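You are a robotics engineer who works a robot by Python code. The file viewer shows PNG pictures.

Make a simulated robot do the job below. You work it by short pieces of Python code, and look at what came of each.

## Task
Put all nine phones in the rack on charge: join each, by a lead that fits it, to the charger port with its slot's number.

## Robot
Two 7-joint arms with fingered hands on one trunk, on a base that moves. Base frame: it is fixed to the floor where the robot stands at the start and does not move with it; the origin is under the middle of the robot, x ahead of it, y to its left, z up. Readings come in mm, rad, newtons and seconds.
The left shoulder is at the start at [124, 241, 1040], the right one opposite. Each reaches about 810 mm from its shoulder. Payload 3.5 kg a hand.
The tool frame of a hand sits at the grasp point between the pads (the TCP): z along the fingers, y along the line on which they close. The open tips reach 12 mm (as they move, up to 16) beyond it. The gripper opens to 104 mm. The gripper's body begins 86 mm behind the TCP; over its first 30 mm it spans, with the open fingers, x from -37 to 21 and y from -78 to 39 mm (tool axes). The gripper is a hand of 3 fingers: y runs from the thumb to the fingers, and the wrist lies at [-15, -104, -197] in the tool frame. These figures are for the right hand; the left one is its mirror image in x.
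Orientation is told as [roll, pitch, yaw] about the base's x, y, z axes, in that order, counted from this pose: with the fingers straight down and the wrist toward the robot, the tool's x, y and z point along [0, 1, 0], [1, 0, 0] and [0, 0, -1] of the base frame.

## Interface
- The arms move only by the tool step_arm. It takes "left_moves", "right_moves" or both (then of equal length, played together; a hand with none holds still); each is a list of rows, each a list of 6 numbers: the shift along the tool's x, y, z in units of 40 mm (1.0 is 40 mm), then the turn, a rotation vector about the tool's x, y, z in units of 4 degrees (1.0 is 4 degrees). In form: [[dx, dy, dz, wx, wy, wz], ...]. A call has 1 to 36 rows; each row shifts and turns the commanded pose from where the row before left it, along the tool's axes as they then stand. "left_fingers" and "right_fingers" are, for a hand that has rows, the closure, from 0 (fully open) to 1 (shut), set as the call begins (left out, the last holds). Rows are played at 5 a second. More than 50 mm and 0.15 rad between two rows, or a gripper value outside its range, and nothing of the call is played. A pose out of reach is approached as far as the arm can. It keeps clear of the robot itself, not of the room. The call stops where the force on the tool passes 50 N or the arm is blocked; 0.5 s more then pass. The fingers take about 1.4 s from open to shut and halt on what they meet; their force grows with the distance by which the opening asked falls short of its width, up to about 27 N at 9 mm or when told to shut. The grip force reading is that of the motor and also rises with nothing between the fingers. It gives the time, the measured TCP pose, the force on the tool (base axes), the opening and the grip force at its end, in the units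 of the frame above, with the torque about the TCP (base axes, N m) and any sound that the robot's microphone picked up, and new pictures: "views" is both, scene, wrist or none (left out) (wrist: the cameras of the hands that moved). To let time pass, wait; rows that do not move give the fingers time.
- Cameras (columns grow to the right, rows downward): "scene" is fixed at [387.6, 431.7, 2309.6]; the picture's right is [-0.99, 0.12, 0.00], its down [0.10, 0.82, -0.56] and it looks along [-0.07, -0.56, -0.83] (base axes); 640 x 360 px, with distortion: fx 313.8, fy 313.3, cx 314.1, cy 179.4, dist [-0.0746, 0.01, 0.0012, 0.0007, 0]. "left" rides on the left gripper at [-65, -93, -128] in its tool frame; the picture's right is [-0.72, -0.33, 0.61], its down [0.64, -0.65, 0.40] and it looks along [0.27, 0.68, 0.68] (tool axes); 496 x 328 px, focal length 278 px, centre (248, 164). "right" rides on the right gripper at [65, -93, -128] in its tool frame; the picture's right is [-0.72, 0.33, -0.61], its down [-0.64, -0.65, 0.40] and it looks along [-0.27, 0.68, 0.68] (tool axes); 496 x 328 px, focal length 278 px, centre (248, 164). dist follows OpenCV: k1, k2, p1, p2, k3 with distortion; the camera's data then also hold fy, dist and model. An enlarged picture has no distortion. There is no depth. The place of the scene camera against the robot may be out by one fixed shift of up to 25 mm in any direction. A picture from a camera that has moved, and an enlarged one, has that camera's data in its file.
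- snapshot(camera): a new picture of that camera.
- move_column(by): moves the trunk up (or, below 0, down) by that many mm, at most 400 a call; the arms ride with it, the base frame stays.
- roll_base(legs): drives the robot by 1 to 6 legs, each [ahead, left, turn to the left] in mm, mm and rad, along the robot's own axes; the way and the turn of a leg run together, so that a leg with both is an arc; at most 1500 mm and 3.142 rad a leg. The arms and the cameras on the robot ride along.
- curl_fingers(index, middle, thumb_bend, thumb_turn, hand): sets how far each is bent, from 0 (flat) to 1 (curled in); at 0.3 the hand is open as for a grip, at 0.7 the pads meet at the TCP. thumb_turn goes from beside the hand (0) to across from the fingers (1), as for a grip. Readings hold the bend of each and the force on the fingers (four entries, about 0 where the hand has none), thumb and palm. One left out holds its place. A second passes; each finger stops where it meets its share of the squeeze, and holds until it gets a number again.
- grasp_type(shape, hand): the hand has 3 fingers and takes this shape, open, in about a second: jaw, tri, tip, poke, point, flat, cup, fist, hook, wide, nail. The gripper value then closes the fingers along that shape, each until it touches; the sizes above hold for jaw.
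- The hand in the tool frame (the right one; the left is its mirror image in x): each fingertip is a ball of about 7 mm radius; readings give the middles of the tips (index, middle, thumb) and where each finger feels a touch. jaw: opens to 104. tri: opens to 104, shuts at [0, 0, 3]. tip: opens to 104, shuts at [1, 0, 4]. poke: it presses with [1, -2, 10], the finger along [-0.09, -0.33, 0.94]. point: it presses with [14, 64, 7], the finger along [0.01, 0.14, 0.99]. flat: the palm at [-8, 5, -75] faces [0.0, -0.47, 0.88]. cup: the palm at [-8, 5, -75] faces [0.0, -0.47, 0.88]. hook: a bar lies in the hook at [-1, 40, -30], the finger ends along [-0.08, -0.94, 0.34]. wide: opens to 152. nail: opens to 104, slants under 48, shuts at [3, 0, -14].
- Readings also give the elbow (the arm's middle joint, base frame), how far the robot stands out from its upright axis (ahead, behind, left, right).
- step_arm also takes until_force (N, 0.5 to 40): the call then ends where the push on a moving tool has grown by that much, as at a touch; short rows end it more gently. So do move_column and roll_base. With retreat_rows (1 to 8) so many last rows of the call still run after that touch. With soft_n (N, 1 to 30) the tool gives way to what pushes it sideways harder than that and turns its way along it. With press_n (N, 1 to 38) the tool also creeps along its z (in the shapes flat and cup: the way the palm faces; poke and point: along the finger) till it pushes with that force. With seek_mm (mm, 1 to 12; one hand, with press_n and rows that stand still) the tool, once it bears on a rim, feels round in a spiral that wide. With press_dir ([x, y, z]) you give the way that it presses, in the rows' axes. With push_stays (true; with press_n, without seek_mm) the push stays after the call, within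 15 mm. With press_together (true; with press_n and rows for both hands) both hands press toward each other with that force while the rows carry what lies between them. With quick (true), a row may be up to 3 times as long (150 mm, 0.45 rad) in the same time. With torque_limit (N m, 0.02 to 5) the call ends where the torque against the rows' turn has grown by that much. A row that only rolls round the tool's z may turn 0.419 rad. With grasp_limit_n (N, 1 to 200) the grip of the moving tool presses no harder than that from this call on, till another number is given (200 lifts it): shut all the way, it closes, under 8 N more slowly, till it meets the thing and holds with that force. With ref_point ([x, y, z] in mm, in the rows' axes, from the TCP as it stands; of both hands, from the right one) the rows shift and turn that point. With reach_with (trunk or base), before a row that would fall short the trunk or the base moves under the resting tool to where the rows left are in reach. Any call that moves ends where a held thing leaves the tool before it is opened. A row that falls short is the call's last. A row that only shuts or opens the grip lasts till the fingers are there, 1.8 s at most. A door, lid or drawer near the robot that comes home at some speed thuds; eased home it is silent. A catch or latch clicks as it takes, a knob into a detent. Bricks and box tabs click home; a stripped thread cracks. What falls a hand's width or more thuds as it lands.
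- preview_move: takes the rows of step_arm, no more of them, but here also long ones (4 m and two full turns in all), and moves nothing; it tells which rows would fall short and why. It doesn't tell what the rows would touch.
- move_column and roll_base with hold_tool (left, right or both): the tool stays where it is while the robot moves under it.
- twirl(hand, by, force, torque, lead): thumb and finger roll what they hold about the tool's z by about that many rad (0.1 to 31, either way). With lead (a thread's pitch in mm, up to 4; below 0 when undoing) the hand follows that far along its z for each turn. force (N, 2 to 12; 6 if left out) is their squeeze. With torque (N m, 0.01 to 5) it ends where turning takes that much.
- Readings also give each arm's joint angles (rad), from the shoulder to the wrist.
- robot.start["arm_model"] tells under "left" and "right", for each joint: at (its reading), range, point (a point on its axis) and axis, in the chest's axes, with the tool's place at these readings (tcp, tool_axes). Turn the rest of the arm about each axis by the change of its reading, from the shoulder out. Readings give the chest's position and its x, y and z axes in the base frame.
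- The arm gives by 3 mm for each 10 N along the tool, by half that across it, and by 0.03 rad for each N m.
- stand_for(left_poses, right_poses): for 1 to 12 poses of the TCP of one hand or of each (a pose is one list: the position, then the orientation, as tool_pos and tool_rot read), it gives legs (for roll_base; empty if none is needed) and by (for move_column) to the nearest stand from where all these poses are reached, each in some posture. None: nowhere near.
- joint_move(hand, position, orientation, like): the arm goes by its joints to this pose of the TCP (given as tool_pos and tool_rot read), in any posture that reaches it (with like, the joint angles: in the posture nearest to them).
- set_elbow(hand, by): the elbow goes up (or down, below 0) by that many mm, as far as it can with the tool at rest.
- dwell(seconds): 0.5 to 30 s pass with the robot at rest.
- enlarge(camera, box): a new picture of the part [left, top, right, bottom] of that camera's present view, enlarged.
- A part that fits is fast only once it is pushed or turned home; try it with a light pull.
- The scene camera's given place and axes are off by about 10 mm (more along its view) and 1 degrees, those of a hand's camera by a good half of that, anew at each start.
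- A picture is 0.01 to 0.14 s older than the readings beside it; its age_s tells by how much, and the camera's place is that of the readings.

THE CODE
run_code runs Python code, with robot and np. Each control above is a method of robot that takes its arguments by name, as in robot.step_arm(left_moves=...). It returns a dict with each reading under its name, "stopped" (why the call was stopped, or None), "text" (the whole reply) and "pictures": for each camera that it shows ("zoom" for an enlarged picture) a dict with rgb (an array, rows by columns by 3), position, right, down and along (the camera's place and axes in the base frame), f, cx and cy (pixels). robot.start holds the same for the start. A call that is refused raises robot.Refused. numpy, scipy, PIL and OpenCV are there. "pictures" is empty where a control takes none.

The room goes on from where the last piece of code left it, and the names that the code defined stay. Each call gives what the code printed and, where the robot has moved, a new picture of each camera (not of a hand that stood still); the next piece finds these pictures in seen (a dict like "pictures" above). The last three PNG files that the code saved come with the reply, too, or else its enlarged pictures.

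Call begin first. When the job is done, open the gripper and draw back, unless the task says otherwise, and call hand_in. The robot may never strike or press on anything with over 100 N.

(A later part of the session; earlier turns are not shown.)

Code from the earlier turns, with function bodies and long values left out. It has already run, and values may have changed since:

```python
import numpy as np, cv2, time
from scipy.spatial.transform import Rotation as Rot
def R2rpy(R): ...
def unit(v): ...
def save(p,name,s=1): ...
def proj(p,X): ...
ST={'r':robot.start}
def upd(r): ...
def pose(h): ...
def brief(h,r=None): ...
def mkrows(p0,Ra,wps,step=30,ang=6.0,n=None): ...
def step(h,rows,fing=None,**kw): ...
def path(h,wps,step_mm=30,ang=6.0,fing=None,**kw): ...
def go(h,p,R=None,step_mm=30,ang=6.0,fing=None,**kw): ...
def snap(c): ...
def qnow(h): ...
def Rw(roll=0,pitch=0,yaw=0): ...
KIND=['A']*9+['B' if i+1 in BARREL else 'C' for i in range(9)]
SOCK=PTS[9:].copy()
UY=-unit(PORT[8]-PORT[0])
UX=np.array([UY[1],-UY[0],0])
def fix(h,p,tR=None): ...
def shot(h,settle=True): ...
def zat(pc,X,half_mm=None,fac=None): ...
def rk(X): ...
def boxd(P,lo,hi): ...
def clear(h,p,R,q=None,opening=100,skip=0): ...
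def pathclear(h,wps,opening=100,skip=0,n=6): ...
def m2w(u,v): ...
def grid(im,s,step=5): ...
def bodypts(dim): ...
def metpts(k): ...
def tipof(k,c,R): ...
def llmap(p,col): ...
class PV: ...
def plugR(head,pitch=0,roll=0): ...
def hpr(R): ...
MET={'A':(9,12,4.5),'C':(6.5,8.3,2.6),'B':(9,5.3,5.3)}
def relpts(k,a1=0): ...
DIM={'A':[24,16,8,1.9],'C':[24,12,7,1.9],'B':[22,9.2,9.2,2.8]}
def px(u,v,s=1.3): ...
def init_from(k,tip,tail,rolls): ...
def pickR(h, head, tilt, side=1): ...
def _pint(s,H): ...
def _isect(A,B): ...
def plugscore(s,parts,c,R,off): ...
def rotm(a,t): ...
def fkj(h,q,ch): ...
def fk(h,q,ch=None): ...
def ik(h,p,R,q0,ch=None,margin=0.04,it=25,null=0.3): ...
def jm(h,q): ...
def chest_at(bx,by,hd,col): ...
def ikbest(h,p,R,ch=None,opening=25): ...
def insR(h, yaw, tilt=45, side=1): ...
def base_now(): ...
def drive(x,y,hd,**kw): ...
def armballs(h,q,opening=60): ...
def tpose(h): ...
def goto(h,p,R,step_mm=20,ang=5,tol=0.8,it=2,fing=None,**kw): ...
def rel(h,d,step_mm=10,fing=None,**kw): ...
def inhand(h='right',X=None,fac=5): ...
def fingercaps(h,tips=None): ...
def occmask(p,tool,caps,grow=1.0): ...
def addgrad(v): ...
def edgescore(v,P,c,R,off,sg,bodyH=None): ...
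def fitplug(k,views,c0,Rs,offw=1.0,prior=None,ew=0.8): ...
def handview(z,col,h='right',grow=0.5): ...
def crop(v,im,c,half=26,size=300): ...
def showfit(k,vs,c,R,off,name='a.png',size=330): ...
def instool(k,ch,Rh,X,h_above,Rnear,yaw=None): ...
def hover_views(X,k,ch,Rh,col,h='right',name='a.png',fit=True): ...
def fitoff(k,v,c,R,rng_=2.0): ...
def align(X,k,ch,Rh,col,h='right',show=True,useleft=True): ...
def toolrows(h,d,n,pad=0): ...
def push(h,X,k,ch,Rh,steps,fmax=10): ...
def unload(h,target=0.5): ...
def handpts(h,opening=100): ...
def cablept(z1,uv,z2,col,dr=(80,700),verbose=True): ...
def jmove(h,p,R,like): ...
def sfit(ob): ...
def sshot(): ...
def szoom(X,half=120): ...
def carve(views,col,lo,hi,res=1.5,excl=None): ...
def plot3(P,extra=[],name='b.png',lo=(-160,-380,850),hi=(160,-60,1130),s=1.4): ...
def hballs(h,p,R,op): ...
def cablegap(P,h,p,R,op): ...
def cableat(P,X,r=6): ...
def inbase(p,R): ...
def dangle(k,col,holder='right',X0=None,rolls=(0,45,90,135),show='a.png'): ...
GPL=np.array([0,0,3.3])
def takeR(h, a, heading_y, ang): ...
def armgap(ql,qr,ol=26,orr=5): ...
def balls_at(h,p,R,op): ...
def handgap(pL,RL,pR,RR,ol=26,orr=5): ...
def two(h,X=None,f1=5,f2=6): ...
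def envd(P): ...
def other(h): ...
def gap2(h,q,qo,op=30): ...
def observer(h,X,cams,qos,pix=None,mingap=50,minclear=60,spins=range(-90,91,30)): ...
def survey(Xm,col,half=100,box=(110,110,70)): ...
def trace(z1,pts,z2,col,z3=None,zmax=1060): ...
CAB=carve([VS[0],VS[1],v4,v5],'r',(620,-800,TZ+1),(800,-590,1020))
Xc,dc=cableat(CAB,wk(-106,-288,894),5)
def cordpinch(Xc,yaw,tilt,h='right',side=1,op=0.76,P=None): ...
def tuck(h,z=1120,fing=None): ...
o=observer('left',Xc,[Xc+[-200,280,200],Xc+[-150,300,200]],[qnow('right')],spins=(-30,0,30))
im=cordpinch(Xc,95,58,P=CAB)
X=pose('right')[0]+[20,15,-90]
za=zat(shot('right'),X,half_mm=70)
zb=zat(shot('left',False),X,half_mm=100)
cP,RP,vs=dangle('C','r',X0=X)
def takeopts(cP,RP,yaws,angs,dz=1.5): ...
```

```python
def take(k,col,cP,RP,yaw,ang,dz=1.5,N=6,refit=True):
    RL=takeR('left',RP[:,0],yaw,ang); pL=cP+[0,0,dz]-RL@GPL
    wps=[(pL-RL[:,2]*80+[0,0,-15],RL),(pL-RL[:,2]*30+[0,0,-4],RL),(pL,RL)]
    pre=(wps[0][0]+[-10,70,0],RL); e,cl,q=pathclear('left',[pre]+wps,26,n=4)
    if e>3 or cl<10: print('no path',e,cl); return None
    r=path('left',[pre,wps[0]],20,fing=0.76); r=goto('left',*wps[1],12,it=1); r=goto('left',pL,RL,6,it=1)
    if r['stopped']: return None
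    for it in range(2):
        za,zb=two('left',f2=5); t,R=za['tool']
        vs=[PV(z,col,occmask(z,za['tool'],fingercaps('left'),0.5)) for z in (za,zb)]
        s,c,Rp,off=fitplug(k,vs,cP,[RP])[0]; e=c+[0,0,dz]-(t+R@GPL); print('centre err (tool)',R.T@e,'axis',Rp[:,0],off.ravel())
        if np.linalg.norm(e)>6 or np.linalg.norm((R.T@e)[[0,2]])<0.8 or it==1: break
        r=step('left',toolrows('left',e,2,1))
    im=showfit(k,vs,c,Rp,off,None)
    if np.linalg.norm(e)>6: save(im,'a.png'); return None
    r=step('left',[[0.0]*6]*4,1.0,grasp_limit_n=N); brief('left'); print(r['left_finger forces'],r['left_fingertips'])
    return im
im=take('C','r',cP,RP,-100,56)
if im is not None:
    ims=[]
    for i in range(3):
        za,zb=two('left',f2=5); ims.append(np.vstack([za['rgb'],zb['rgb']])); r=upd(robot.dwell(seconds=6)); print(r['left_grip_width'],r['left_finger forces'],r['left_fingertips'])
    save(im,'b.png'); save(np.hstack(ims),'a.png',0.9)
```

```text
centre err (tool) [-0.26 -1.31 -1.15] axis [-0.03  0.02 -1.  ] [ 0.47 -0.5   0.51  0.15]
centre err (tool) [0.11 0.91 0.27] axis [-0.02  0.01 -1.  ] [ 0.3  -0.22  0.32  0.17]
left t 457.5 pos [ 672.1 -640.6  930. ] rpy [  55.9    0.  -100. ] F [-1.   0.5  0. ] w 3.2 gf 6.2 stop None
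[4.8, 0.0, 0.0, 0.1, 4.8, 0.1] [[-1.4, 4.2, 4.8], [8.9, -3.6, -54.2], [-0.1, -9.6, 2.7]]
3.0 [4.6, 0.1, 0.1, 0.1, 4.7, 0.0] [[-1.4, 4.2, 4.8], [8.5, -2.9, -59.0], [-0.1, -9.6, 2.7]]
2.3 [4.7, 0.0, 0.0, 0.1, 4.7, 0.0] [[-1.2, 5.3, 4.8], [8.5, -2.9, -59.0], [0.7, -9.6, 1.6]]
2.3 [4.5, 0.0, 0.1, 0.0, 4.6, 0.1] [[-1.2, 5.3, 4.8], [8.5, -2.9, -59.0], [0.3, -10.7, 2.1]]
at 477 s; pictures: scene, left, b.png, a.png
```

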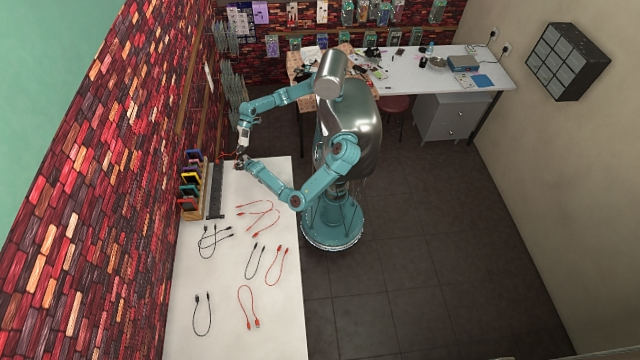

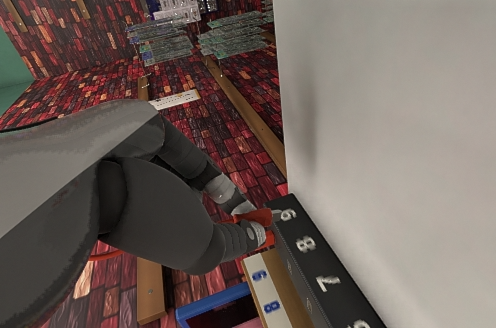

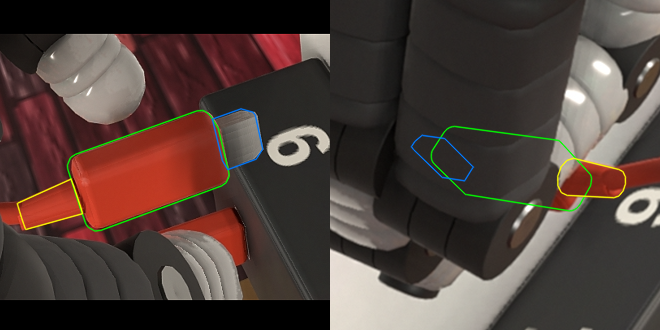

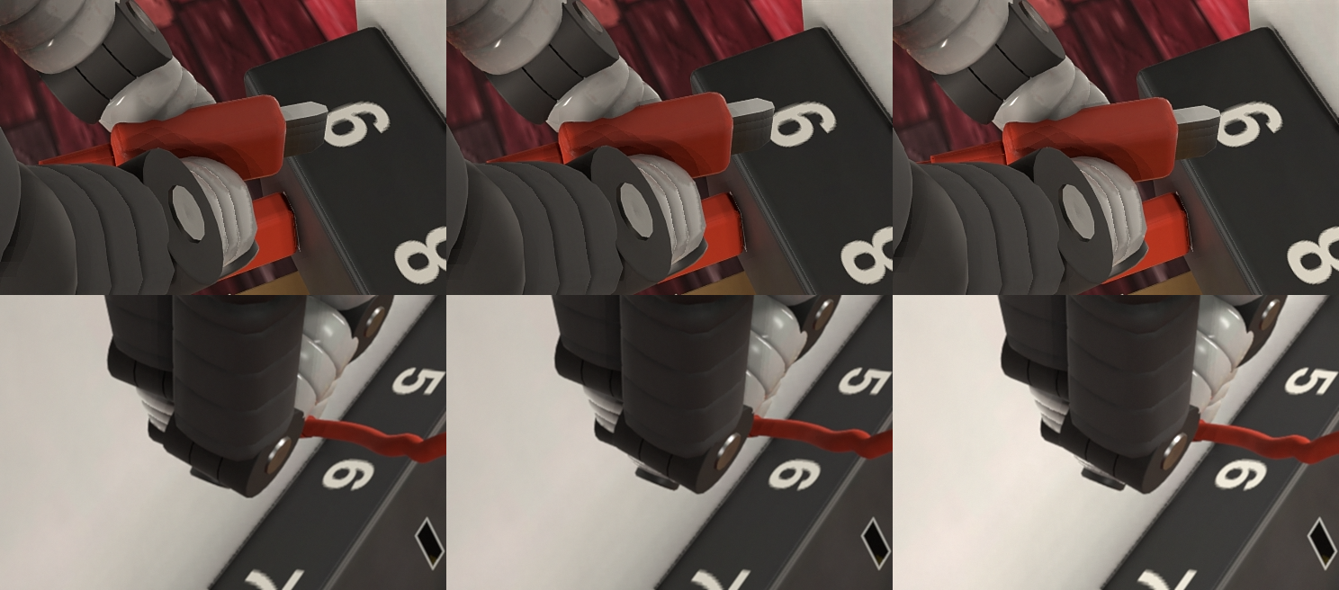

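```python
def release_cord(h='right',back=70):
    r=step(h,[[0.0]*6]*4,0.62); t,R=pose(h)
    r=go(h,t-R[:,2]*30+[0,0,-6],None,6); r=go(h,t-R[:,2]*back+[0,-20,0],None,10); return r
r=release_cord(); z3=szoom(pose('left')[0]+[30,-30,50],110); brief('left')
Xp=pose('left')[0]
o=observer('right',Xp,[Xp+[-60,-290,60],Xp+[-20,-300,60],Xp+[-110,-280,60]],[qnow('left')],minclear=45)
save(z3,'b.png')
```

```text
left t 481.3 pos [ 672.  -640.6  930. ] rpy [  55.9    0.  -100. ] F [0.4 0.9 0.3] w 2.3 gf 6.1 stop None
obs 0.52 127 [ 635.24 -807.48  879.96] [66.09 -0.78 11.86] [ 562.  -920.6  990. ] 30
obs 0.52 128 [ 671.84 -816.73  903.89] [ 47.53 -24.05  21.96] [ 562.  -920.6  990. ] 0
obs 0.52 128 [ 693.52 -816.88  942.98] [ 19.12 -41.62  43.77] [ 562.  -920.6  990. ] -30
at 481 s; pictures: scene, right, b.png
```

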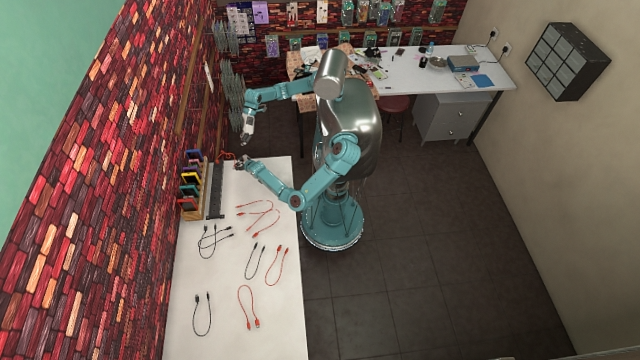

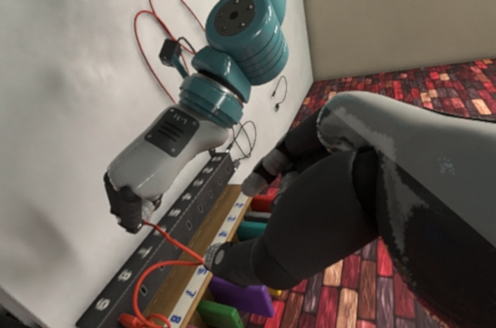

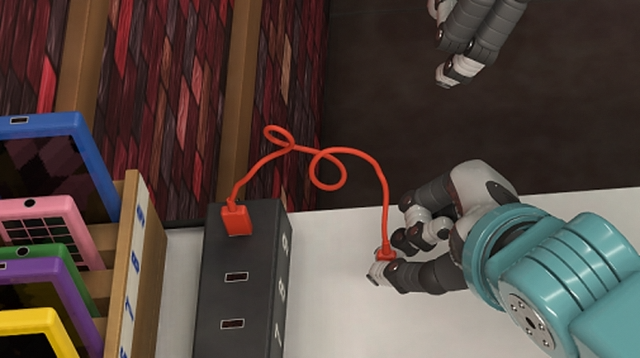

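```python
t,R=pose('right'); r=path('right',[(t+[-30,-70,-20],R),(o[1][2],o[1][3])],20)
def fitinhand(k,col,h,c0,R0_,extra=[],rolls=(0,),name='a.png'):
    za,zb=two(h,f1=5.5,f2=6); HV=[handview(za,col,h),handview(zb,col,h)]+extra
    res=fitplug(k,HV,c0,[R0_@rotm([1,0,0],np.radians(a)) for a in rolls],offw=[3]+[0.3]*(len(HV)-1))
    s,c,R,off=res[0]; print([round(x[0]) for x in res],c,'axis',R[:,0],'thick',R[:,2],off.ravel()); showfit(k,HV,c,R,off,name); return c,R,HV
t,R=pose('left'); a0=R.T@[0,0,-1.]; w0=unit(np.cross([0,1,0],a0))
ch,Rh,HV=fitinhand('C','r','left',GPL+[0,-2,0]+a0*2,np.array([a0,w0,np.cross(a0,w0)]).T,rolls=(-15,15))
```

```text
[-189, -184] [-5.59 -0.    1.97] axis [-0.49 -0.02  0.87] thick [0.42 0.87 0.26] [ 0.05 -0.05  0.07 -0.81]
at 486 s; pictures: scene, right, a.png
```

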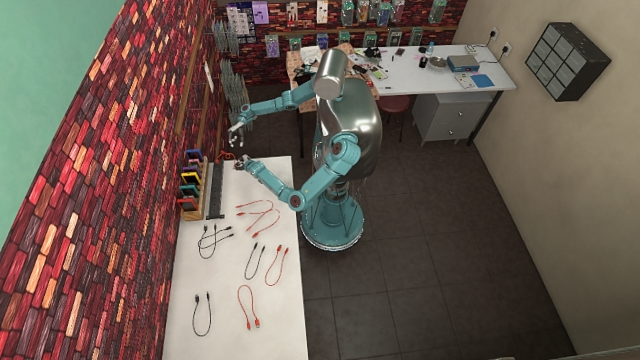

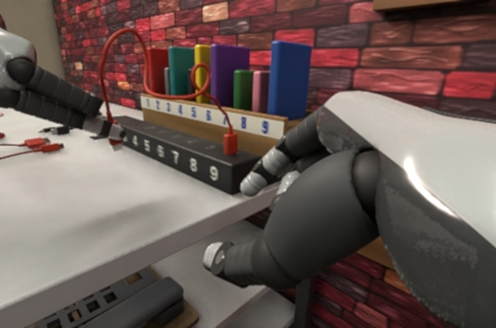

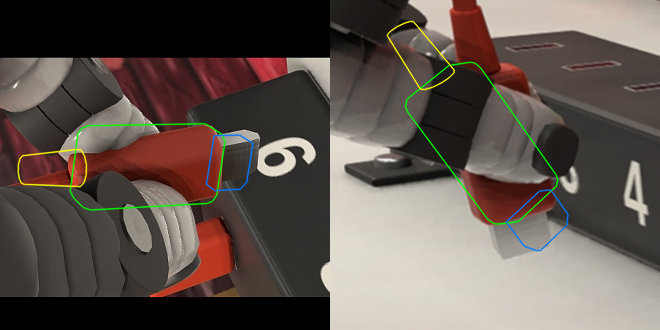

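```python
lib16=r'''
def llmap(p,col):
    im=cv2.GaussianBlur(np.asarray(p['rgb']).astype(np.float32),(0,0),0.7); r,g,b=im[...,0],im[...,1],im[...,2]
    if col=='r':
        a=np.clip(((r-g)/(r+20)-0.36)/0.12,-1,1)
        s=cv2.GaussianBlur(im,(0,0),1.2); hue=np.clip(((s[...,1]-s[...,2])/(s[...,0]+20)+0.005)/0.02,-1,1)
        return np.minimum(np.minimum(a,hue),np.clip((r-35)/20,-1,1))
    v=im.max(2); sat=(v-im.min(2))/(v+30)
    return np.minimum(np.clip((105-v)/30,-1,1),np.clip((0.3-sat)/0.08,-1,1))
def pinchprior(a0,k,nrm=2,w=1.0):
    def pr(c,R):
        d=R.T@(np.array([0,-1.0,3.3])-c); sg=[4,2.5,2.5]
        e=(d/sg)@(d/sg)+(np.degrees(np.arccos(np.clip(R[:,0]@a0,-1,1)))/9)**2
        if k!='B': e+=(np.degrees(np.arccos(min(1,abs(R[1,nrm]))))/14)**2
        return 2.0*w*e
    return pr
def fitinhand(k,col,h,c0,R0_,extra=[],rolls=(0,),name='a.png',nrm=2,views=None):
    if views is None:
        za,zb=two(h,f1=5.5,f2=6); HV=[handview(za,col,h),handview(zb,col,h)]+extra
    else: HV=views
    pr=pinchprior(R0_[:,0],k,nrm); parts=[bodypts(DIM[k]),relpts(k),metpts(k)]
    for v in HV: addgrad(v); plugscore(v,parts,c0,R0_,(0,0))
    rg=np.random.default_rng(0); cand=[]
    for i in range(500):
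        c=c0+rg.normal(0,1.6,3); R=R0_@rotm([1,0,0],np.radians(rg.choice(rolls)))@cv2.Rodrigues(np.radians(rg.normal(0,[10,6,6])))[0]
        cand.append((-sum(plugscore(v,parts,c,R,(0,0)) for v in HV)+pr(c,R),c,R))
    cand.sort(key=lambda a:a[0]); res=[]
    for s,c,R in cand[:3]: res+=fitplug(k,HV,c,[R],offw=[3]+[0.4]*(len(HV)-1),prior=pr,ew=1.3)
    res.sort(key=lambda a:a[0])
    for s,c,R,off in res: print(round(s,1),c,'axis',R[:,0],'thick',R[:,2],off.ravel())
    s,c,R,off=res[0]; showfit(k,HV,c,R,off,name); return c,R,HV
'''
open('lib16.py','w').write(lib16); exec(lib16)
ch,Rh,HV=fitinhand('C','r','left',GPL+[0,-2,0]+a0*2,np.array([a0,w0,np.cross(a0,w0)]).T)
save(np.hstack([np.repeat((v.L[...,None]*127+127),3,2) for v in HV]),'b.png',0.7)
```

```text
-334.5 [-3.84  0.38  3.45] axis [-0.75 -0.1   0.66] thick [0.   0.99 0.16] [ 0.09 -0.08  0.02 -0.08]
-334.5 [-3.85  0.33  3.44] axis [-0.75 -0.1   0.66] thick [0.01 0.99 0.16] [ 0.07 -0.12  0.04 -0.07]
-334.4 [-3.87  0.41  3.48] axis [-0.75 -0.1   0.66] thick [0.02 0.99 0.17] [ 0.07 -0.08 -0.   -0.12]
at 487 s; pictures: scene, a.png, b.png
```

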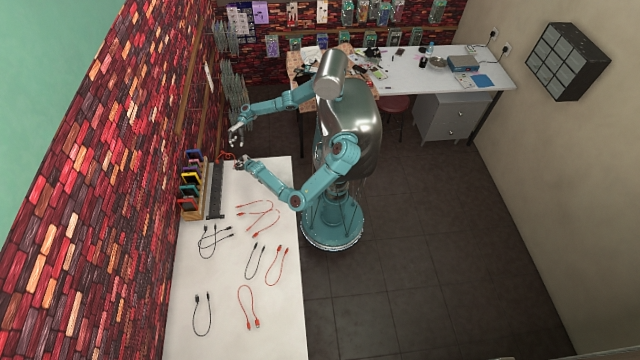

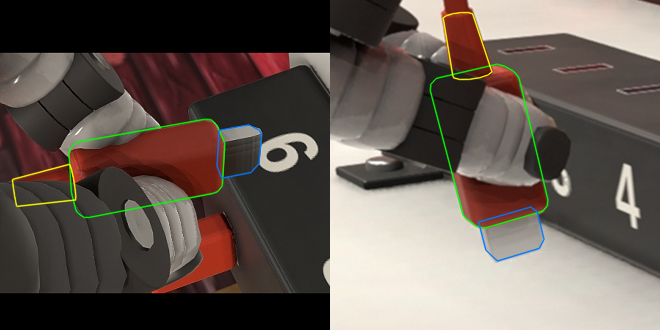

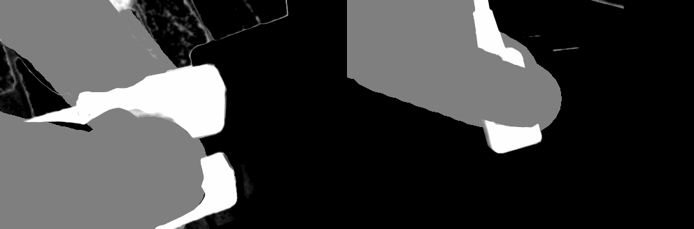

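```python
tuck('right')
drive(102,-790,-0.25,hold_tool='left'); brief('left')
p,R=instool('C',ch,Rh,SOCK[8],10,insR('left',-90,50)); print(p,np.degrees(R2rpy(R)))
t,R_=pose('left'); wps=[(np.array([690,-660,1060.]),R),(p+[-60,5,25],R),(p+[0,0,12],R),(p,R)]
e,cl,qL=pathclear('left',wps,10); print(e,cl,qL)
X=SOCK[8]
o=observer('right',X,[X+[-200,-300,110],X+[-240,-280,110],X+[-170,-330,130]],[qL],minclear=60)
```

```text
base [100.6, -789.8, -0.243] None
left t 495.9 pos [ 672.5 -640.4  929.5] rpy [ 56.2   0.  -99.8] F [ 0.6 -0.1  0.3] w 0.0 gf 6.4 stop None
[ 879.94 -703.55 1056.87] [ 48.71  -5.83 -98.25]
0.0005815582357601049 21.816661869011103 [ 1.23  0.5  -0.81  0.7   1.76 -0.84 -2.  ]
at 496 s; pictures: scene, right
```

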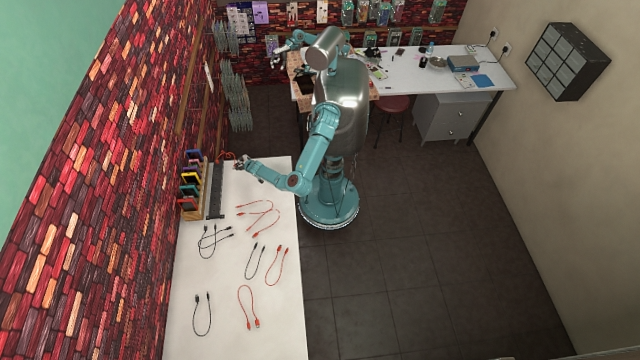

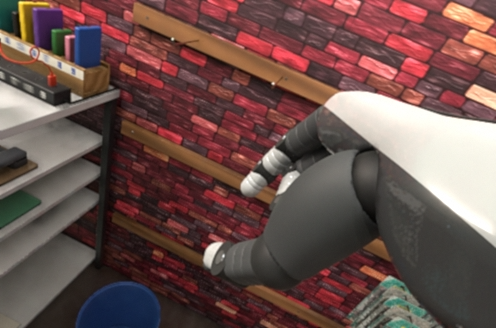

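```python
o=observer('right',X,[X+[-320,-250,130],X+[-300,-200,130],X+[-340,-300,150],X+[-270,-230,170]],[qL],minclear=55)
r=go('right',o[0][2],o[0][3])
r=path('left',wps[:3],10,3); brief('left')
r=goto('left',p,R,5); brief('left')
ch,Rh,HV=fitinhand('C','r','left',ch,Rh,name='b.png')
e,zs=align(SOCK[8],'C',ch,Rh,'r',h='left')
```

```text
obs 0.49 261 [ 663.24 -961.23 1058.48] [50.91 -9.73 -9.58] [  539.86 -1004.46  1173.28] 30
obs 0.48 263 [ 631.85 -932.82 1044.14] [ 66.91  13.88 -18.61] [  539.86 -1004.46  1173.28] 60
obs 0.48 221 [ 659.17 -890.36 1025.61] [ 66.26  11.69 -21.46] [ 559.86 -954.46 1153.28] 60
left t 506.6 pos [ 880.7 -703.9 1069.7] rpy [ 48.8  -5.9 -98.1] F [-0.1  0.6 -0.1] w 0.0 gf 5.6 stop None
left t 509.6 pos [ 880.  -704.2 1057.3] rpy [ 48.6  -5.8 -98.1] F [ 0.7 -0.6 -0.8] w 0.0 gf 5.9 stop None
-282.8 [-4.44 -1.19  2.56] axis [-0.73 -0.25  0.64] thick [-0.18  0.97  0.17] [ 0.08 -0.07 -0.12 -0.38]
-282.8 [-4.45 -1.18  2.56] axis [-0.73 -0.25  0.64] thick [-0.18  0.97  0.18] [ 0.08 -0.05 -0.13 -0.39]
-282.7 [-4.43 -1.22  2.52] axis [-0.73 -0.25  0.64] thick [-0.18  0.97  0.18] [ 0.09 -0.08 -0.06 -0.36]
to socket: seen [  0.86  -3.52 -11.28] readings [  0.04  -3.63 -10.69] [([0.11, -0.07], 0.93), ([-0.13, -0.36], 0.59)]
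at 511 s; pictures: scene, right, left, b.png, a.png
```

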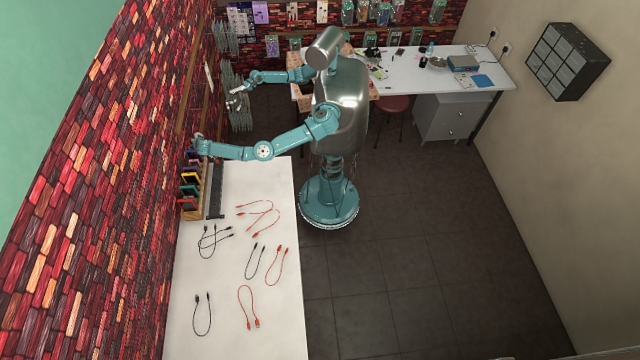

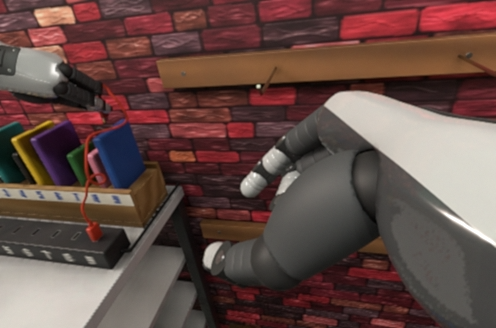

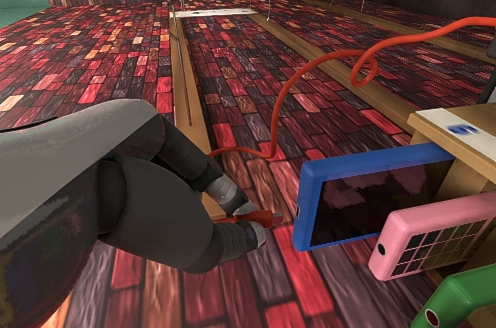

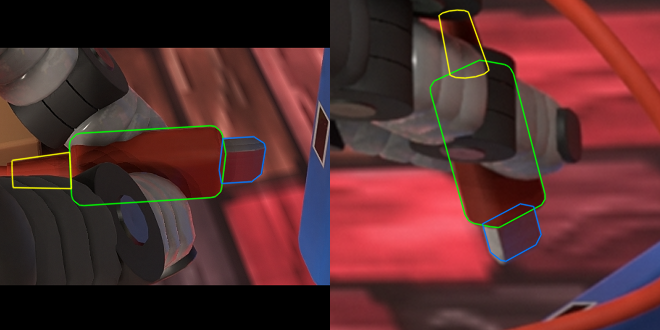

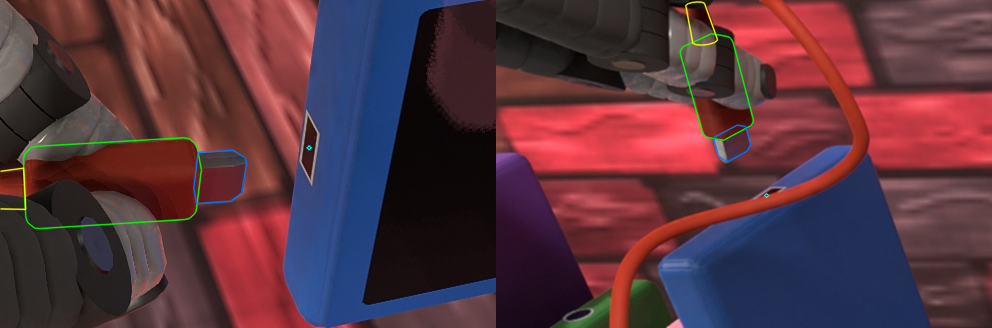

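```python
print(ST['r']['left_fingertips'],ST['r']['left_finger forces'])
def shot(h,settle=False):
    if settle: upd(robot.dwell(seconds=0.5))
    return fix(h,snap(h))
def aim(h,X,k,ch,Rh,e,above,yaw=None,n=None):
    # e: seen vector from tip to socket; turn the plug upright about its tip and move the tip to 'above' over the socket
    t,R=pose(h); tip=t+R@tipof(k,ch,Rh)
    if k=='B':
        R1=Rot.align_vectors([[0,0,-1.]],[R@Rh[:,0]])[0].as_matrix()@R; p1=tip+e+[0,0,above]-R1@tipof(k,ch,Rh)
    else: p1,R1=instool(k,ch,Rh,tip+e,above,R)
    ang=np.degrees(Rot.from_matrix(R1@R.T).magnitude())
    if ang<1.0: R1=R; p1=t+e+[0,0,above]
    return step(h,mkrows(t,R,[(p1,R1)],4,3)+[[0.0]*6]),ang
r,ang=aim('left',SOCK[8],'C',ch,Rh,e,3.0); print(ang)
ch,Rh,HV=fitinhand('C','r','left',ch,Rh,name='b.png')
e,zs=align(SOCK[8],'C',ch,Rh,'r',h='left'); brief('left')
```

```text
[[-2.8, 4.6, 4.2], [8.5, -2.9, -59.0], [0.2, -9.7, 2.6]] [5.7, 0.1, 0.1, 0.1, 5.7, 0.0]
10.680008103395211
-328.3 [-5.32 -0.88  2.76] axis [-0.72 -0.31  0.62] thick [-0.23  0.95  0.21] [ 0.16 -0.15 -0.12 -0.54]
-328.2 [-5.28 -0.87  2.77] axis [-0.72 -0.31  0.62] thick [-0.23  0.95  0.21] [ 0.19 -0.18 -0.11 -0.51]
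-328.2 [-5.24 -0.84  2.81] axis [-0.72 -0.31  0.62] thick [-0.23  0.95  0.21] [ 0.2  -0.18 -0.17 -0.47]
to socket: seen [ 1.59 -0.7  -3.26] readings [ 1.35 -0.26 -2.7 ] [([0.23, -0.13], 0.92), ([-0.2, -0.6], 0.76)]
left t 512.4 pos [ 878.  -704.9 1050.1] rpy [ 49.  -14.6 -92. ] F [-0.2 -0.1 -0.7] w 0.0 gf 6.0 stop None
at 512 s; pictures: scene, left, b.png, a.png
```

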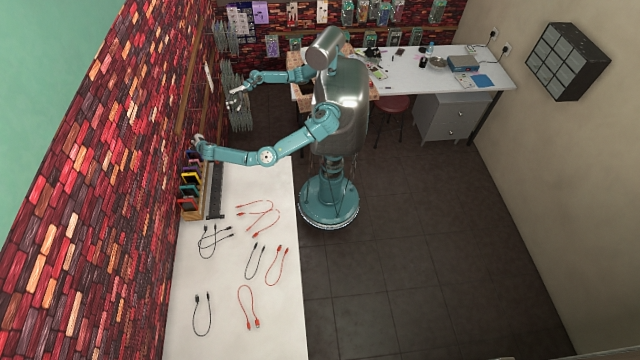

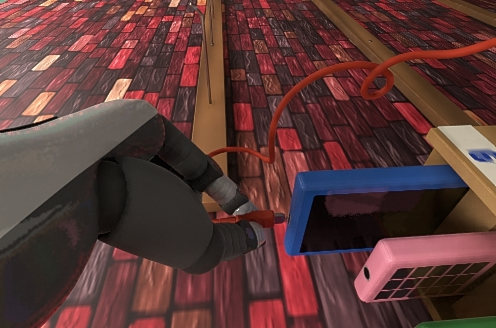

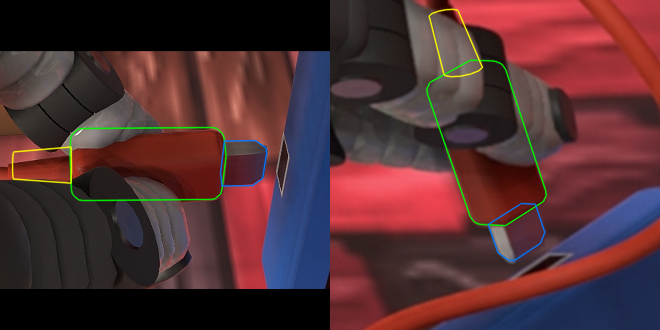

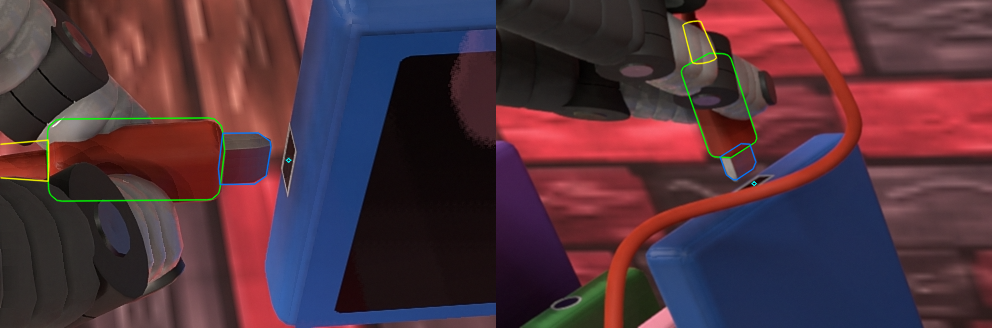

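```python
r,ang=aim('left',SOCK[8],'C',ch,Rh,e,1.2); print(ang)
ch,Rh,HV=fitinhand('C','r','left',ch,Rh,name=None)
e,zs=align(SOCK[8],'C',ch,Rh,'r',h='left',show=False)
if np.abs(e[:2]).max()<2:
    r=step('left',toolrows('left',[e[0],e[1],e[2]+0.3],1)+toolrows('left',[0,0,-3.5],3,1)); brief('left'); print(r['left_finger forces'],r['left_fingertips'])
za,zb=two('left',X=SOCK[8]+[0,0,10],f1=4.5); save(np.hstack([za['rgb'],zb['rgb']]),'a.png')
```

```text
3.603953212506451
-334.1 [-5.09 -0.88  2.5 ] axis [-0.72 -0.32  0.62] thick [-0.27  0.95  0.18] [ 0.03 -0.05  0.17  0.02]
-333.5 [-5.12 -0.89  2.32] axis [-0.7  -0.3   0.65] thick [-0.23  0.95  0.19] [ 0.03 -0.05 -0.05 -0.03]
-332.3 [-5.03 -0.8   2.34] axis [-0.7  -0.3   0.65] thick [-0.22  0.95  0.21] [ 0.08 -0.07 -0.11  0.04]
to socket: seen [-0.21 -0.45 -0.81] readings [-0.37  0.18 -0.85] [([0.48, -0.08], 0.68), ([0.14, -0.05], 0.63)]
left t 514.5 pos [ 882.1 -703.5 1046. ] rpy [ 49.5 -18.2 -91.7] F [ 0.2 -0.5  2.9] w 0.0 gf 6.2 stop None
[5.8, 0.0, 0.1, 0.0, 5.7, 0.1] [[-2.8, 4.6, 4.2], [8.5, -2.9, -59.0], [1.2, -8.6, 2.4]]
at 515 s; pictures: scene, left, a.png
```

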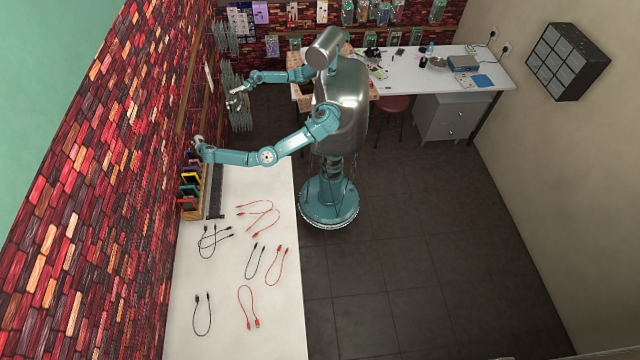

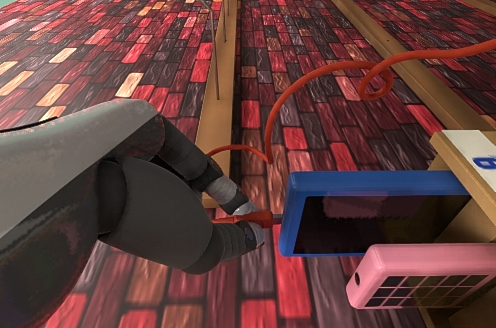

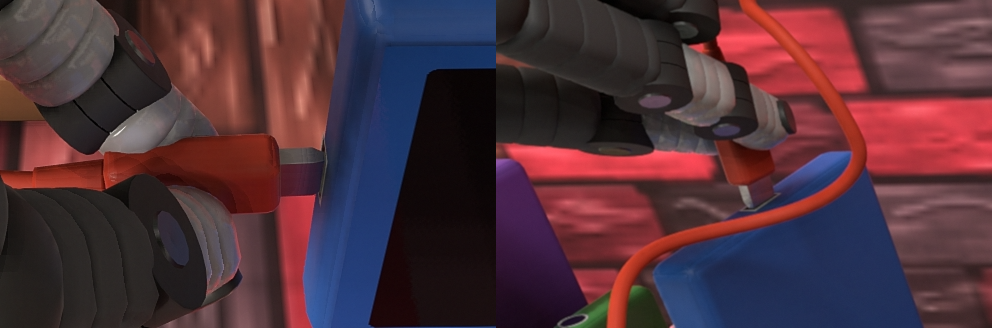

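```python
def heard(r): return [l for l in r['text'].split('\n') if 'heard' in l]
def push(h,X,k,ch,Rh,steps,fmax=10,N=None):
    snapd=False
    for dz in steps:
        kw={} if N is None else dict(grasp_limit_n=N)
        r=step(h,toolrows(h,[0,0,-dz],2,0),**kw); t,R=pose(h)
        F=np.array(r[h+'_wrist_force']); print('tip',np.round(rk(t+R@tipof(k,ch,Rh))-rk(X),1),'F',F,'ff',r[h+'_finger forces'][0],r['stopped'],heard(r))
        if heard(r): snapd=True; break
        if F[2]>fmax or r['stopped']: break
    return snapd
sn=push('left',SOCK[8],'C',ch,Rh,[2,2,1.5],8,N=12)
za,zb=two('left',X=SOCK[8]+[0,0,10],f1=4.5); save(np.hstack([za['rgb'],zb['rgb']]),'a.png'); print(ST['r']['left_fingertips'])
```

```text
tip [ 0.1 -0.5 -4. ] F [-0.4  0.1  3.5] ff 11.6 None []
tip [-0.  -0.1 -4.4] F [-0.1 -0.4  4.9] ff 11.3 None []
tip [ 0.3 -0.9 -4.4] F [-0.1 -0.6  5.2] ff 11.1 None []
[[-2.1, 3.5, 4.2], [9.2, -3.3, -59.7], [3.0, -8.0, 1.9]]
at 517 s; pictures: scene, a.png
```

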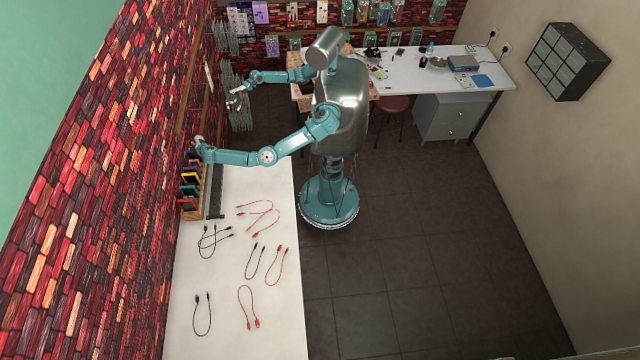

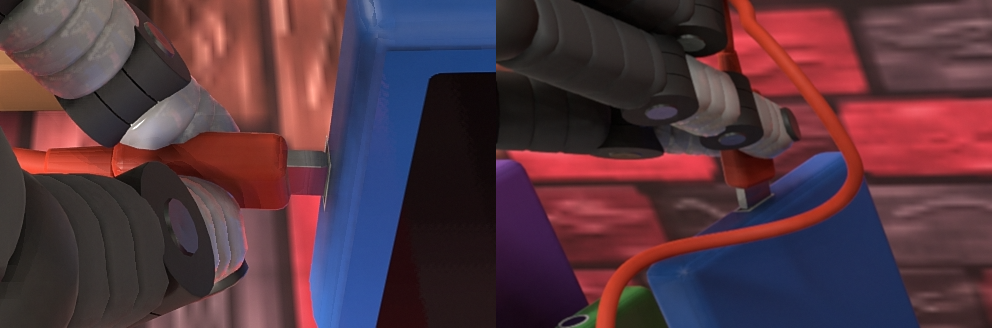

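```python
sn=push('left',SOCK[8],'C',ch,Rh,[3,2.5,2],11,N=18)
za,zb=two('left',X=SOCK[8]+[0,0,10],f1=4.5); save(np.hstack([za['rgb'],zb['rgb']]),'a.png'); print(ST['r']['left_fingertips'])
```

```text
tip [-1.  -2.3 -7.5] F [-0.3 -1.2  5.7] ff 17.9 None []
tip [-0.2 -2.5 -8.6] F [-2.8 -1.7 10.2] ff 17.8 None []
tip [-0.9 -2.3 -9.2] F [-2.5 -2.8 13. ] ff 18.0 None []
[[-0.9, 5.1, 3.7], [9.2, -3.3, -59.7], [7.4, -4.2, -0.5]]
at 519 s; pictures: scene, left, a.png
```

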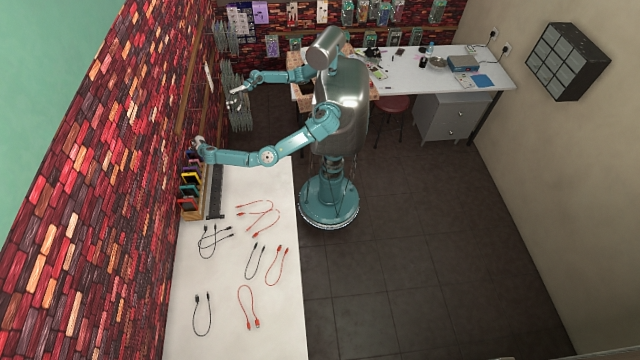

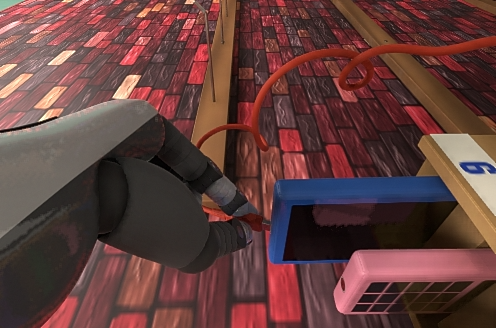

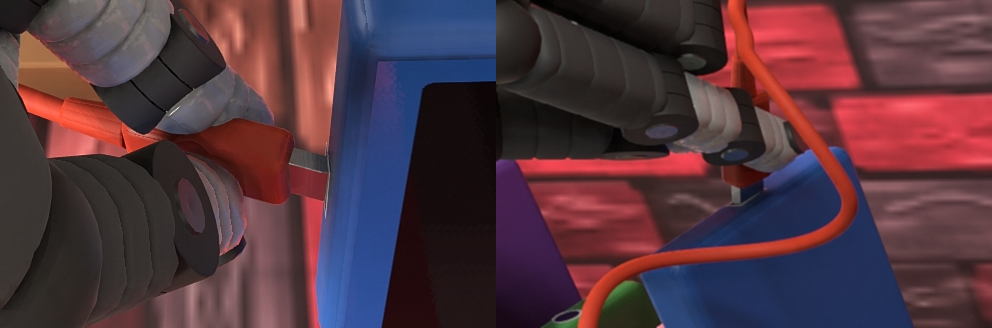

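```python
r=step('left',toolrows('left',[0,0,7],3,0),grasp_limit_n=5); brief('left'); print(r['left_fingertips'],r['left_finger forces'],r['left_bend'])
za,zb=two('left',X=SOCK[8]+[0,0,10],f1=4.5); save(np.hstack([za['rgb'],zb['rgb']]),'a.png')
```

```text
left t 520.1 pos [ 880.4 -705.7 1039.1] rpy [ 49.6 -18.3 -91.7] F [-0.1 -0.5  4.1] w 0.0 gf 5.5 stop None
[[-2.0, 3.1, 3.4], [9.2, -3.3, -59.7], [5.7, -7.7, 1.5]] [9.3, 0.0, 0.0, 0.0, 9.4, 0.1] [0.68, 1.0, 0.7, 1.0]
at 520 s; pictures: scene, a.png
```

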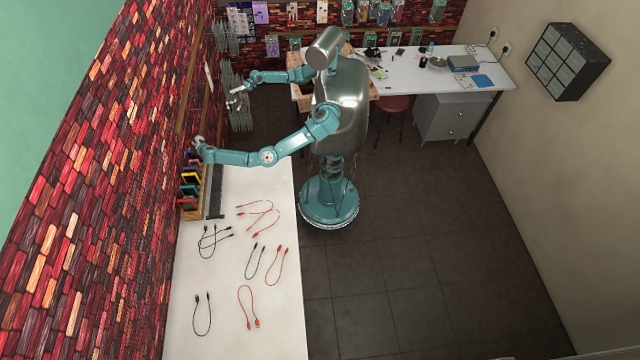

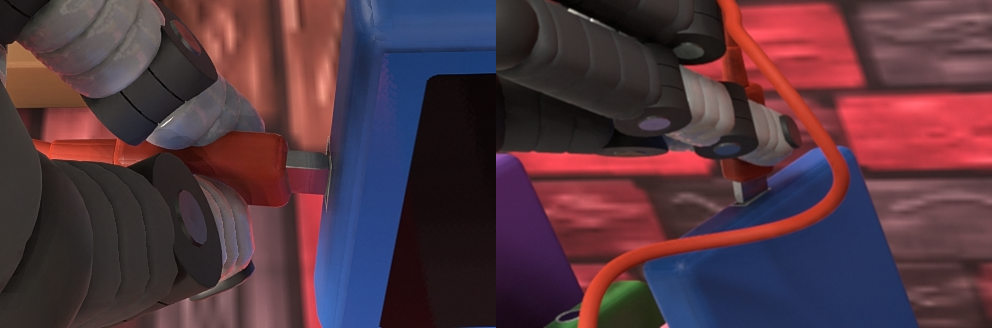

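```python
def state(X,k,col,h,ch,Rh,name='a.png'):
    za,zb=two(h,X=X+[0,0,12],f1=5,f2=6); t,R=za['tool']
    # shift each camera so that the mapped socket lines up, where its rim can be found
    vs=[PV(z,col,occmask(z,za['tool'],fingercaps(h),0.5)) for z in (za,zb)]
    Rw_=R@Rh; a=np.array([0,0,-1.]); w=UX*np.sign(Rw_[:,1]@UX); Rn=np.array([a,w,np.cross(a,w)]).T; L=DIM[k][0]/2+MET[k][0]
    pr=lambda c,R: 0.5*np.sum(((tipof(k,c,R)-X-[0,0,-2])/[1.5,1.5,3])**2)
    rg=np.random.default_rng(0); parts=[bodypts(DIM[k]),relpts(k),metpts(k)]; cand=[]
    for i in range(400):
        Ri=Rn@cv2.Rodrigues(np.radians(rg.normal(0,[12,9,9])))[0]; c=X+[0,0,-2]+rg.normal(0,[0.7,0.7,1.5])-Ri[:,0]*L
        cand.append((-sum(plugscore(v,parts,c,Ri,(0,0)) for v in vs),c,Ri))
    cand.sort(key=lambda a:a[0]); res=[]
    for s,c,Ri in cand[:3]: res+=fitplug(k,vs,c,[Ri],offw=0.4,prior=pr,ew=1.0)
    res.sort(key=lambda a:a[0])
    for s,c,Ri,off in res:
        print(round(s),'tip',np.round(rk(tipof(k,c,Ri))-rk(X),1),'lean of top (u,v)',np.round(np.degrees([-Ri[:,0]@UX,-Ri[:,0]@UY]),1),'yaw',round(np.degrees(np.arctan(Ri[:,1]@UY/(Ri[:,1]@UX))),1),off.ravel())
    s,c,Ri,off=res[0]; showfit(k,vs,c,Ri,off,name,450)
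    print('tips in plug frame',[(Ri.T@(t+R@np.array(f)-c)).round(1).tolist() for f in np.array(ST['r'][h+'_fingertips'])[[0,2]]])
    return c,Ri
cW,RW=state(SOCK[8],'C','r','left',ch,Rh)
```

```text
-250 tip [ 0.3  2.2 -0.5] lean of top (u,v) [  3.  -12.7] yaw -16.5 [ 0.59  0.06 -0.16 -0.4 ]
-250 tip [ 0.2  2.  -0.2] lean of top (u,v) [  3.4 -12.2] yaw -5.9 [ 0.96 -0.09 -0.09 -0.51]
-250 tip [ 0.2  2.2 -0.4] lean of top (u,v) [  3.  -12.5] yaw -16.7 [ 0.62  0.09 -0.09 -0.33]
tips in plug frame [[2.6, 2.7, 3.1], [1.9, 2.3, -10.3]]
at 520 s; pictures: a.png
```

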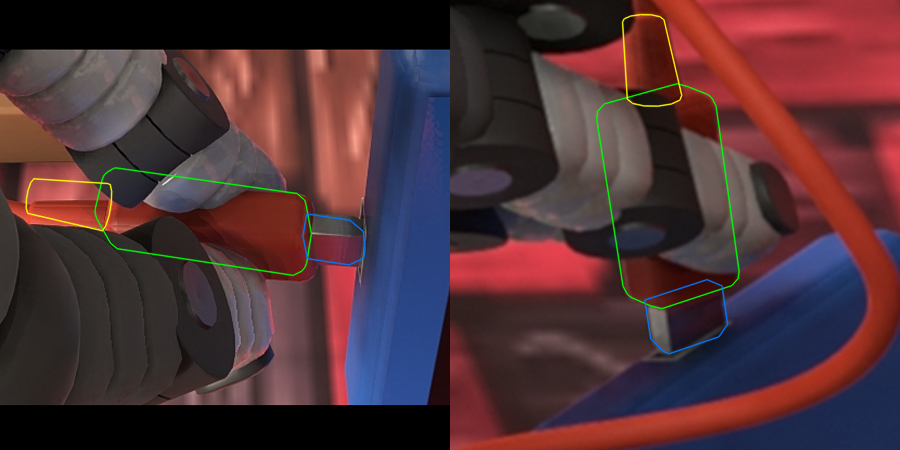

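```python
def turn_about(h,P,rv_deg,shift=(0,0,0),n=3,**kw):
    t,R=pose(h); Q=Rot.from_rotvec(np.radians(rv_deg)).as_matrix(); P=np.array(P,float)
    return step(h,mkrows(t,R,[(P+Q@(t-P)+np.array(shift,float),Q@R)],n=n),**kw)
tipW=tipof('C',cW,RW)
rv=np.degrees(Rot.align_vectors([[0,0,-1.]],[RW[:,0]])[0].as_rotvec())*0.8+[0,0,9]; print(rv)
r=turn_about('left',tipW,rv,(0,0,0.7)); brief('left'); print(r['left_fingertips'],r['left_finger forces'],heard(r))
cW,RW=state(SOCK[8],'C','r','left',ch,Rh)
```

```text
[-10.27  -2.19   9.  ]
left t 521.3 pos [ 881.  -701.2 1038.7] rpy [ 51.2 -28.6 -83.4] F [ 0.1 -0.6  3.4] w 0.0 gf 5.2 stop None
[[-2.0, 5.3, 3.6], [9.0, -2.2, -58.7], [6.6, -7.1, 2.4]] [8.5, 0.0, 0.1, 0.0, 8.1, 0.1] []
-236 tip [ 0.3  2.2 -1. ] lean of top (u,v) [5. 0.] yaw -5.8 [ 0.72  0.02 -0.33 -0.42]
-235 tip [-0.1  2.  -0.8] lean of top (u,v) [5.5 0.1] yaw -0.9 [ 0.65  0.14 -0.2  -0.34]
-234 tip [ 0.5  2.1 -1. ] lean of top (u,v) [5. 0.] yaw -8.6 [ 0.66 -0.03 -0.49 -0.18]
tips in plug frame [[1.9, 3.0, 5.4], [1.0, 3.9, -9.6]]
at 522 s; pictures: scene, left, a.png
```

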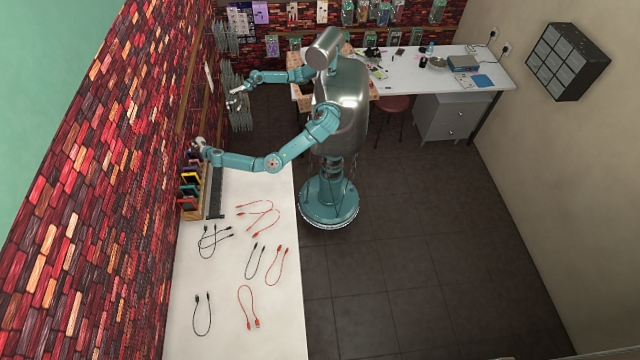

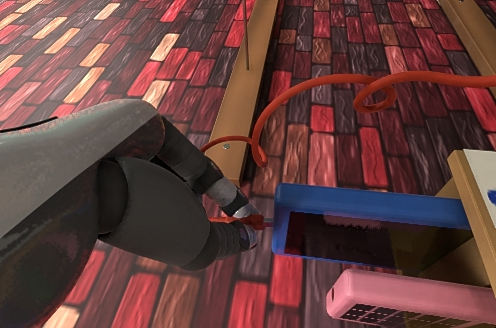

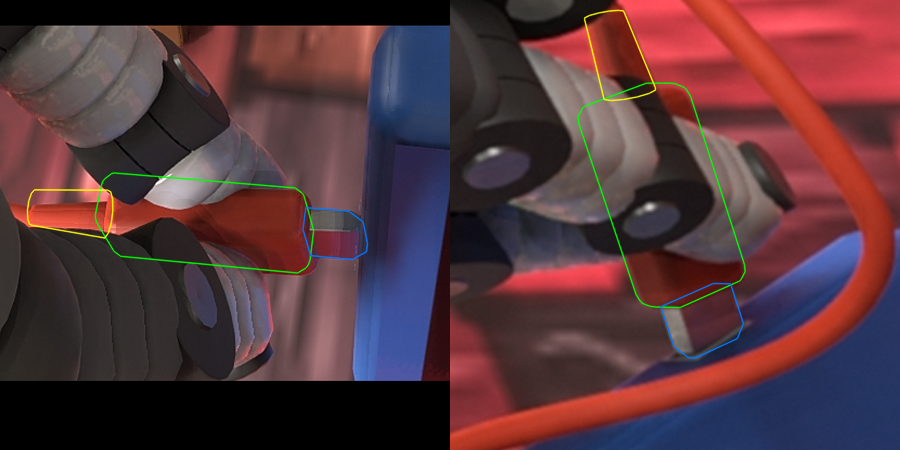

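```python
def sockdraw(z,X,k,im=None,col=(0,255,255)):
    a,b={'A':(7.35,3.6),'C':(5.45,2.5),'B':(3.8,3.8)}[k]; im=np.ascontiguousarray(np.asarray(z['rgb']).astype(np.uint8)).copy() if im is None else im
    P=[X+UX*a*s+UY*b*t for s,t in ((1,1),(1,-1),(-1,-1),(-1,1))] if k!='B' else [X+UX*a*np.cos(s)+UY*b*np.sin(s) for s in np.linspace(0,6.28,16)]
    cv2.polylines(im,[np.round((proj(z,np.array(P))-0.5)*16).astype(np.int32)],True,col,1,cv2.LINE_AA,4); return im
pr=shot('right'); pl=shot('left')
z1=zat(pr,SOCK[8]+[0,0,4],fac=12); z2=zat(pr,(SOCK[8]+SOCK[6])/2,fac=4); z3=szoom(SOCK[8],40)
im2=None
for i in range(4,9): im2=sockdraw(z2,SOCK[i],KIND[9+i],im2)
save(np.hstack([z1['rgb'],im2,sockdraw(z3,SOCK[8],'C')[15:343,100:540]]),'a.png')
```

```text
at 526 s; pictures: a.png
```

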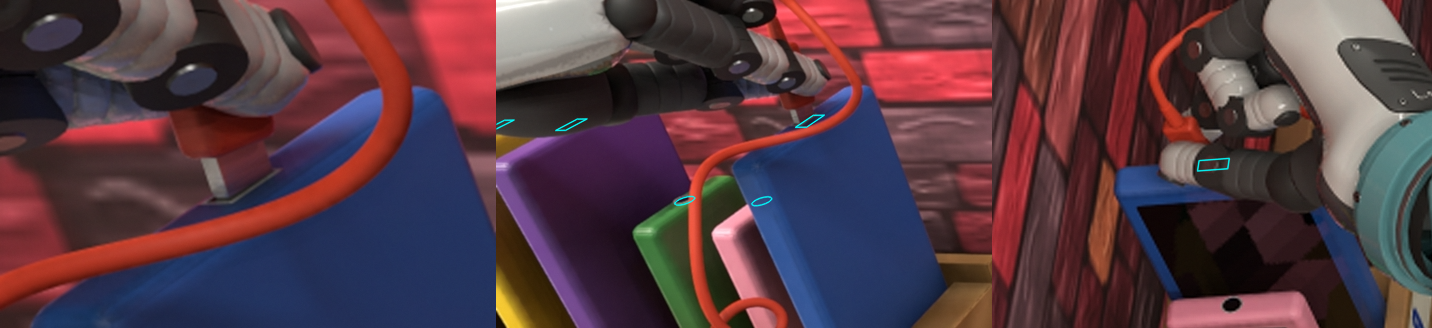

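```python
tipW=tipof('C',cW,RW)
r=turn_about('left',tipW,[0,-3,2],(0,0,-2),n=2,grasp_limit_n=12); brief('left'); print(r['left_fingertips'],r['left_finger forces'],heard(r))
ims=[]
for i in range(2):
    za,zb=two('left',X=SOCK[8]+[0,0,10],f1=5,f2=8); ims.append(np.vstack([za['rgb'],zb['rgb']]))
    if heard(r) or r['left_wrist_force'][2]>9: break
    r=step('left',toolrows('left',[0,0,-2.5],2)); brief('left'); print(r['left_fingertips'],r['left_finger forces'],heard(r))
za,zb=two('left',X=SOCK[8]+[0,0,10],f1=5,f2=8); ims.append(np.vstack([za['rgb'],zb['rgb']]))
save(np.hstack(ims),'a.png',0.9)
```

```text
left t 529.3 pos [ 880.2 -702.9 1036.9] rpy [ 54.6 -29.1 -83.3] F [ 0.3 -2.   3.8] w 0.0 gf 12.3 stop None
[[-1.4, 5.1, 3.8], [9.0, -2.2, -58.7], [7.7, -5.6, 1.6]] [15.5, 0.0, 0.0, 0.0, 13.9, 0.0] []
left t 530.0 pos [ 879.  -704.7 1036.7] rpy [ 54.7 -29.  -83.3] F [ 0.5 -2.   5.7] w 0.0 gf 11.6 stop None
[[-1.4, 5.1, 3.8], [9.0, -2.2, -58.7], [8.6, -4.5, 2.2]] [14.6, 0.0, 0.0, 0.1, 13.4, 0.0] []
left t 530.9 pos [ 880.3 -703.5 1035.9] rpy [ 54.8 -29.1 -83.3] F [-0.7 -2.1  8.3] w 0.0 gf 11.8 stop None
[[-1.4, 5.1, 3.8], [9.0, -2.2, -58.7], [7.1, -5.6, 0.3]] [15.1, 0.0, 0.1, 0.1, 13.3, 0.1] []
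at 531 s; pictures: scene, left, a.png
```

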